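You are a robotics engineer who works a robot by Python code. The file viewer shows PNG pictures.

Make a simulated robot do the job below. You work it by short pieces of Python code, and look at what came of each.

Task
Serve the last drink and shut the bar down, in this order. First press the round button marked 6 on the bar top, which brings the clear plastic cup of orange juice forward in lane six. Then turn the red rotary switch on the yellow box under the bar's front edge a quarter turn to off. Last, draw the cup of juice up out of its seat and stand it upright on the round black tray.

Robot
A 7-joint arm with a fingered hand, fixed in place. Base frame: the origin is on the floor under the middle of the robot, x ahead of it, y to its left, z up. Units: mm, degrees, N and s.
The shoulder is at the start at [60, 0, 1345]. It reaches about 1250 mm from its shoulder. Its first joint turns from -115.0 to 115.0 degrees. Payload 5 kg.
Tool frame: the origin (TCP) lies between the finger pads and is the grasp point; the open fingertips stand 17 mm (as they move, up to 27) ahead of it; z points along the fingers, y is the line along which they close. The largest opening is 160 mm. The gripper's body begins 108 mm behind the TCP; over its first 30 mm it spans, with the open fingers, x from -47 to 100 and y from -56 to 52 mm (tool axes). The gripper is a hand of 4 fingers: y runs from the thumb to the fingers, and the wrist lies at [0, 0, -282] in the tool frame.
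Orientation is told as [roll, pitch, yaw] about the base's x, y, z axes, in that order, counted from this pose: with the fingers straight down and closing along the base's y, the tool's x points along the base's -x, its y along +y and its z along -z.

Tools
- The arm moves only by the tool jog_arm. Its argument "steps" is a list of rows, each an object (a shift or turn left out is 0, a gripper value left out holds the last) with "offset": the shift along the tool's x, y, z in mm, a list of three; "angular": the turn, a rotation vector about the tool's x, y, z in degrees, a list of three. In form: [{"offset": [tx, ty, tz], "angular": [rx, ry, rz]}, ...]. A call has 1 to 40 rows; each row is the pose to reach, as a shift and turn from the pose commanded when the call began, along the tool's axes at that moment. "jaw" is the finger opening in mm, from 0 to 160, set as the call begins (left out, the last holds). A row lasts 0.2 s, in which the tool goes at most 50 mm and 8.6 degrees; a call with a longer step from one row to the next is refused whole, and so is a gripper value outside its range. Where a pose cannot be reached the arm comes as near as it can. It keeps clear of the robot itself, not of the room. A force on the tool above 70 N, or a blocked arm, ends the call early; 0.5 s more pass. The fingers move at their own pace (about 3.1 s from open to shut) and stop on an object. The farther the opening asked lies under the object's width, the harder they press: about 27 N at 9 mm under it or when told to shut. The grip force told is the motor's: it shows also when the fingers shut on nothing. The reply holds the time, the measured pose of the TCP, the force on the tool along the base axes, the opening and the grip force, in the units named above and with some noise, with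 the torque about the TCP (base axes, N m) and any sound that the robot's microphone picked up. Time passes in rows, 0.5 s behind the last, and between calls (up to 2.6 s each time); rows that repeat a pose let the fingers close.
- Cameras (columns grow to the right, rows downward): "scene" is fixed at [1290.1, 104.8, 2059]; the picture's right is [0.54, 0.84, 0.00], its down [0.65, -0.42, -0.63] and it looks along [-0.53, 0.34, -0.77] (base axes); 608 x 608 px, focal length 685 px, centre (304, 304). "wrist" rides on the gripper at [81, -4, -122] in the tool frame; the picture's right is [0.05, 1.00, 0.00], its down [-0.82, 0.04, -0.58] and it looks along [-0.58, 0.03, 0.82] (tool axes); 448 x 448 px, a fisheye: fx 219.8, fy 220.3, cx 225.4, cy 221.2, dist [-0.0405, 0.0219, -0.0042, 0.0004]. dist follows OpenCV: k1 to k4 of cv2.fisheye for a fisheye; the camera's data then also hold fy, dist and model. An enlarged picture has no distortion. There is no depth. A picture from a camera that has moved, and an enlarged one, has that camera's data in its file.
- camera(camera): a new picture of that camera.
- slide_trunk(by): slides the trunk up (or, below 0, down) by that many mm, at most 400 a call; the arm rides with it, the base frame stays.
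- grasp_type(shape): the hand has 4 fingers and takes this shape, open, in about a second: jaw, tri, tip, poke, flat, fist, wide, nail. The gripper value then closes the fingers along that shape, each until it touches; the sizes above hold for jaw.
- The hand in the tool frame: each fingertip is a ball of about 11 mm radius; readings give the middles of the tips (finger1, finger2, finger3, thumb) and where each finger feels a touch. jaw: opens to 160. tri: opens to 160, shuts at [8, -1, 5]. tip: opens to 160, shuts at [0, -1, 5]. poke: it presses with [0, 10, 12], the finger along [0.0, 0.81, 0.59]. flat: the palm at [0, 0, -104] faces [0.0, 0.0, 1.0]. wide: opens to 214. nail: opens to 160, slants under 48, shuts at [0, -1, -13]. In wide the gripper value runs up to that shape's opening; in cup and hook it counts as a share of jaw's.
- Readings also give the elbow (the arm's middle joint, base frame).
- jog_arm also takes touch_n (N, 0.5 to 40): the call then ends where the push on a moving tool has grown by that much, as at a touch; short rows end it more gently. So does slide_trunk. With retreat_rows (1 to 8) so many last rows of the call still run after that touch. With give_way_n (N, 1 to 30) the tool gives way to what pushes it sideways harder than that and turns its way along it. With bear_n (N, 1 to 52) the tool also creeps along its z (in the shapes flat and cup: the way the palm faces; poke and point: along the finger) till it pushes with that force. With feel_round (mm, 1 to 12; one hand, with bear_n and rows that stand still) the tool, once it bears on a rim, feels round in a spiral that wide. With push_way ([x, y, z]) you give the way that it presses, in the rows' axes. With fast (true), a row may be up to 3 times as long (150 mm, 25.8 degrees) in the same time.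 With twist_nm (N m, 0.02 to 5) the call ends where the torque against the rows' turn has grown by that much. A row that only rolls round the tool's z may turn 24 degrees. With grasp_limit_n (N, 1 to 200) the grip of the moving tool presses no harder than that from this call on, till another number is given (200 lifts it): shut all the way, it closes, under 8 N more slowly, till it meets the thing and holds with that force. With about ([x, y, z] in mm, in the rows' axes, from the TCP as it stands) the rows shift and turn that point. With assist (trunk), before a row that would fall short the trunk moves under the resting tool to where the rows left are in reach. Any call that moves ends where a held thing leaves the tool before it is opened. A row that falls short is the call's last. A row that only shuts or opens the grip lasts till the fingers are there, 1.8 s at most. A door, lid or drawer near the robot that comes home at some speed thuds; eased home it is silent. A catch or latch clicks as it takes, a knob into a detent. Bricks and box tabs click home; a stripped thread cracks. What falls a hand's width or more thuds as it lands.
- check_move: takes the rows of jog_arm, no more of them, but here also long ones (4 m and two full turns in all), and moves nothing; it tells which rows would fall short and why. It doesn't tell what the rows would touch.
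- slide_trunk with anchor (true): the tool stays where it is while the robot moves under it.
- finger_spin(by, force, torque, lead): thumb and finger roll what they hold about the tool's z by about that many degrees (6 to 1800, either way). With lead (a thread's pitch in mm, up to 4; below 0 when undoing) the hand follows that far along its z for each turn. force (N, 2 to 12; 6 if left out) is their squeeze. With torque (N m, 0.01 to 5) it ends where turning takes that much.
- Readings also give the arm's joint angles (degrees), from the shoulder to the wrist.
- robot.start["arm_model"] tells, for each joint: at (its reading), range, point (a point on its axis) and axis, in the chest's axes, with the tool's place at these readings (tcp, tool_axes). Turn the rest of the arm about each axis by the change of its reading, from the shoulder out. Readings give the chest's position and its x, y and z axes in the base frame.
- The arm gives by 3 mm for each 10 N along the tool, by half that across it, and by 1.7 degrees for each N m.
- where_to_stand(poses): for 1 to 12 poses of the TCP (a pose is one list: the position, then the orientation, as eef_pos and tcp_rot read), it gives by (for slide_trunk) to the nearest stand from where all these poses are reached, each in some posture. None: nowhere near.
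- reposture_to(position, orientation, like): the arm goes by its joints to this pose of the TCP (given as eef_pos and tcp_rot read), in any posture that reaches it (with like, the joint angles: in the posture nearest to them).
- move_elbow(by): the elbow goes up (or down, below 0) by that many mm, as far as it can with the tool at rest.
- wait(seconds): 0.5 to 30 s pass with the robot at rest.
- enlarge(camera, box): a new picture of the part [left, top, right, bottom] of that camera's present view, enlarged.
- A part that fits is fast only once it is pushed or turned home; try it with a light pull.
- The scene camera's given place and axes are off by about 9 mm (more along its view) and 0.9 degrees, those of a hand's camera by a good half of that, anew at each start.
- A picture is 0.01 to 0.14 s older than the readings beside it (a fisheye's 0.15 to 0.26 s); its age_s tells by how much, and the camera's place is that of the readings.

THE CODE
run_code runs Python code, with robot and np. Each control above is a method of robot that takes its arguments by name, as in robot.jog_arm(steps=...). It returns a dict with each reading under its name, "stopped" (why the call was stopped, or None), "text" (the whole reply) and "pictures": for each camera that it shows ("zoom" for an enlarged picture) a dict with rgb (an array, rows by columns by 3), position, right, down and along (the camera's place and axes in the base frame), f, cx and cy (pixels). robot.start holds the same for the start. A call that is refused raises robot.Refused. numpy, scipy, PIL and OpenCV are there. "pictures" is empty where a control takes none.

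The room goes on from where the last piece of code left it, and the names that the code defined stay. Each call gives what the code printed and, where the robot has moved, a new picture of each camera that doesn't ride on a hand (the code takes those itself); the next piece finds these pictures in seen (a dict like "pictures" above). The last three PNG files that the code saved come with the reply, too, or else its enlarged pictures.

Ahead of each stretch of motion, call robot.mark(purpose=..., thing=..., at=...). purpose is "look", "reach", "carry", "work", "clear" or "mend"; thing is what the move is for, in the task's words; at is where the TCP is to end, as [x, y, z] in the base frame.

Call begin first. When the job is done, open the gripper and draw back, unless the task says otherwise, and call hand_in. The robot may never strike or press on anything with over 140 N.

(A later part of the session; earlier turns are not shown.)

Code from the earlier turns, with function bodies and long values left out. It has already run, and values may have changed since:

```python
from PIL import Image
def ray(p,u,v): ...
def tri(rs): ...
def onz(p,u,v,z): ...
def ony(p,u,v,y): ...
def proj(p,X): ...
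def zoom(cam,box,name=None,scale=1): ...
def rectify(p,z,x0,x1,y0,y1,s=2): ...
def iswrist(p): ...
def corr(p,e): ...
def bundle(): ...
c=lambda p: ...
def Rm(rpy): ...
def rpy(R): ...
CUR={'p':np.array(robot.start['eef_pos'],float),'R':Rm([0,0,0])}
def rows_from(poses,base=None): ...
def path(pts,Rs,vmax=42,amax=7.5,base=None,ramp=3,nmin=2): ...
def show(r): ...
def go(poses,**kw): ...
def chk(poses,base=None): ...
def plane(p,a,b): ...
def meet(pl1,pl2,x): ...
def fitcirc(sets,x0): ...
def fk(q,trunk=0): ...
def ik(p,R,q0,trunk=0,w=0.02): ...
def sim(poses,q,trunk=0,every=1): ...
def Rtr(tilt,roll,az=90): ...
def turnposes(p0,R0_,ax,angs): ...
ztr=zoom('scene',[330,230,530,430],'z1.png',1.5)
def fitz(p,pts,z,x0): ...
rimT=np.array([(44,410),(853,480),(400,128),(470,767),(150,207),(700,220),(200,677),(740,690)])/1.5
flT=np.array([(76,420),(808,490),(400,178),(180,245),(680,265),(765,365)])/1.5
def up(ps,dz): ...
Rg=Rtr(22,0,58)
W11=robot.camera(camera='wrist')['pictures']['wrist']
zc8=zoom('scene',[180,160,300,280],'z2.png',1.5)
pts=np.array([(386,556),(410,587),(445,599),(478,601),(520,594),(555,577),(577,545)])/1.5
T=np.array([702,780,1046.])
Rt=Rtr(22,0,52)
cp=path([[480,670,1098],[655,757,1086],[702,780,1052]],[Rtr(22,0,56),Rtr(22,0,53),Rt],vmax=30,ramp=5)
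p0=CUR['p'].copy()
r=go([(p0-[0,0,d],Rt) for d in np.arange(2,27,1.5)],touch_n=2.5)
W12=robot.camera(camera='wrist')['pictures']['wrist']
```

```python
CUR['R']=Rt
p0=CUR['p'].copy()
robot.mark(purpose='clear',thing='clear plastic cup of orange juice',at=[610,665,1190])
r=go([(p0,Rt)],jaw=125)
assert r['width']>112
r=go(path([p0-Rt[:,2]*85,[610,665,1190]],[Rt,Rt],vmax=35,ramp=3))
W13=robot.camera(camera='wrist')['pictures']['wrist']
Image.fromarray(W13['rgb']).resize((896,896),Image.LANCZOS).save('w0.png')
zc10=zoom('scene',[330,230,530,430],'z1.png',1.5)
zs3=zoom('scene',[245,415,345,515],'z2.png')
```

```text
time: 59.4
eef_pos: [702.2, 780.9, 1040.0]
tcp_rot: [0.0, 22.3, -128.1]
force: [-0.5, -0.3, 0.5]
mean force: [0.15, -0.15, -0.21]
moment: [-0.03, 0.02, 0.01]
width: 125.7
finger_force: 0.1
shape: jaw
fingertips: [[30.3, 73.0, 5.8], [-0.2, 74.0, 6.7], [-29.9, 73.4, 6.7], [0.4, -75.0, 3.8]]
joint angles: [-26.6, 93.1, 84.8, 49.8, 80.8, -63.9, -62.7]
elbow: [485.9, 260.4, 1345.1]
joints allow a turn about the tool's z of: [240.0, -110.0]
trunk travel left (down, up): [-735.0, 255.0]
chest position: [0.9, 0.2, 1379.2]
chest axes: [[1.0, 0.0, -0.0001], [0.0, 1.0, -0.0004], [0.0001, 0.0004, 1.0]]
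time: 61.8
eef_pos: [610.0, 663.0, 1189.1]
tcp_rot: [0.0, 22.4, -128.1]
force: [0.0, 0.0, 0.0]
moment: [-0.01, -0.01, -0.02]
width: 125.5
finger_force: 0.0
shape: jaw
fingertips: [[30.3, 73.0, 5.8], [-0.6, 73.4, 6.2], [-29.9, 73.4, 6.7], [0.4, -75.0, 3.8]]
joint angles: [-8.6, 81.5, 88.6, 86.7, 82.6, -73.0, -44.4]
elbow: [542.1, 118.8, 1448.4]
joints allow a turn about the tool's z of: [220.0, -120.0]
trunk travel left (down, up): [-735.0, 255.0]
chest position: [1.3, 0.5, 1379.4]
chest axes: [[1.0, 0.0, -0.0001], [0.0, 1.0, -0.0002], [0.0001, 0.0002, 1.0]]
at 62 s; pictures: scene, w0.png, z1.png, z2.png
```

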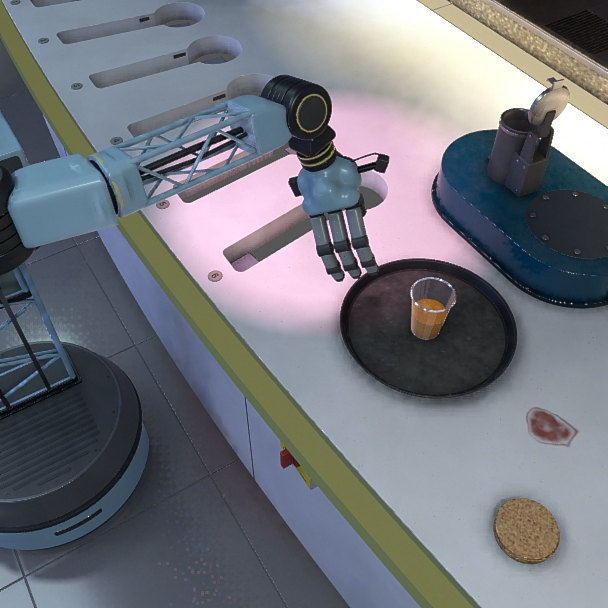

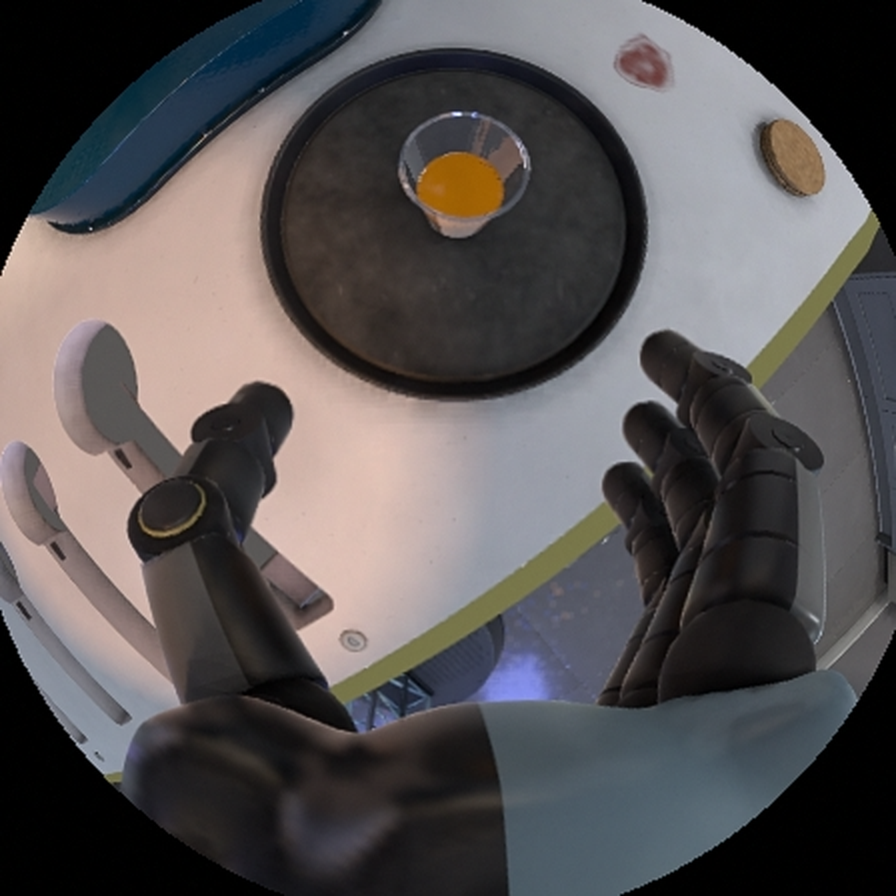

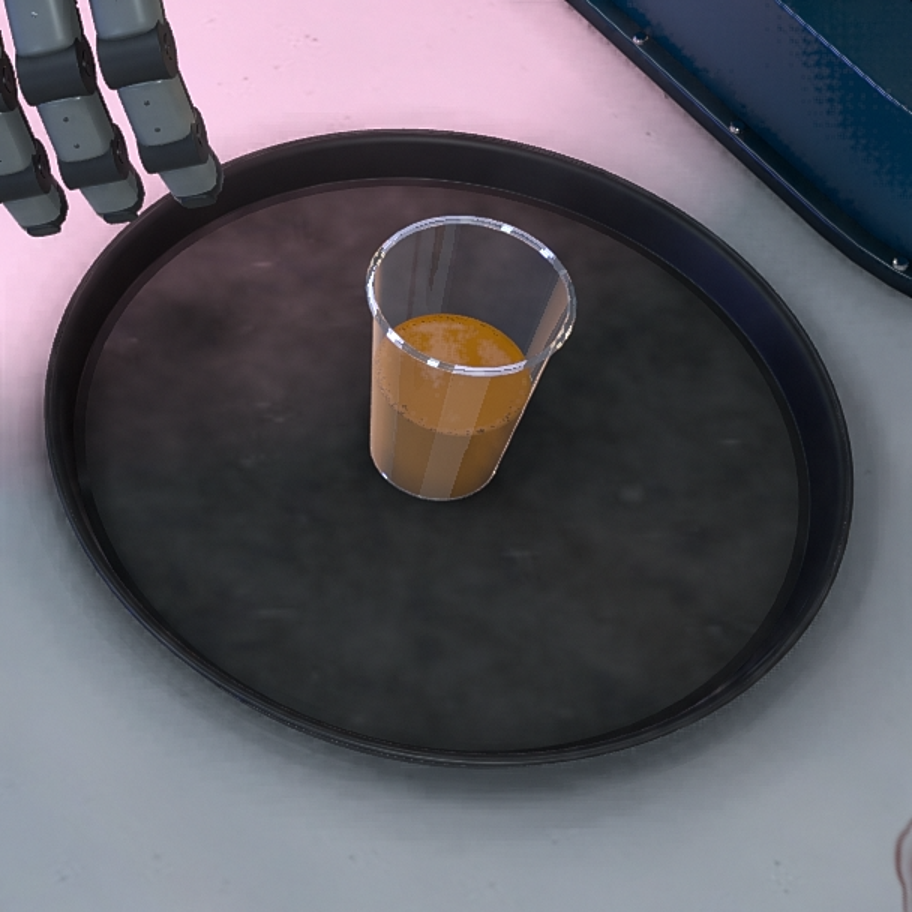

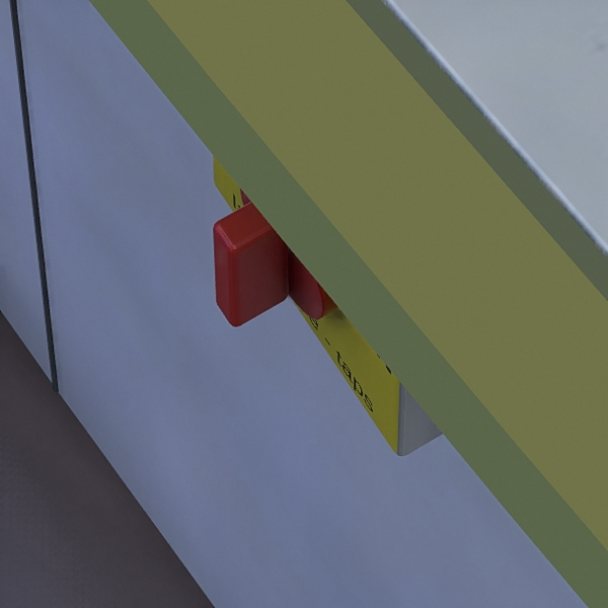

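Request:
hand_in()

```text
Handed in.
```

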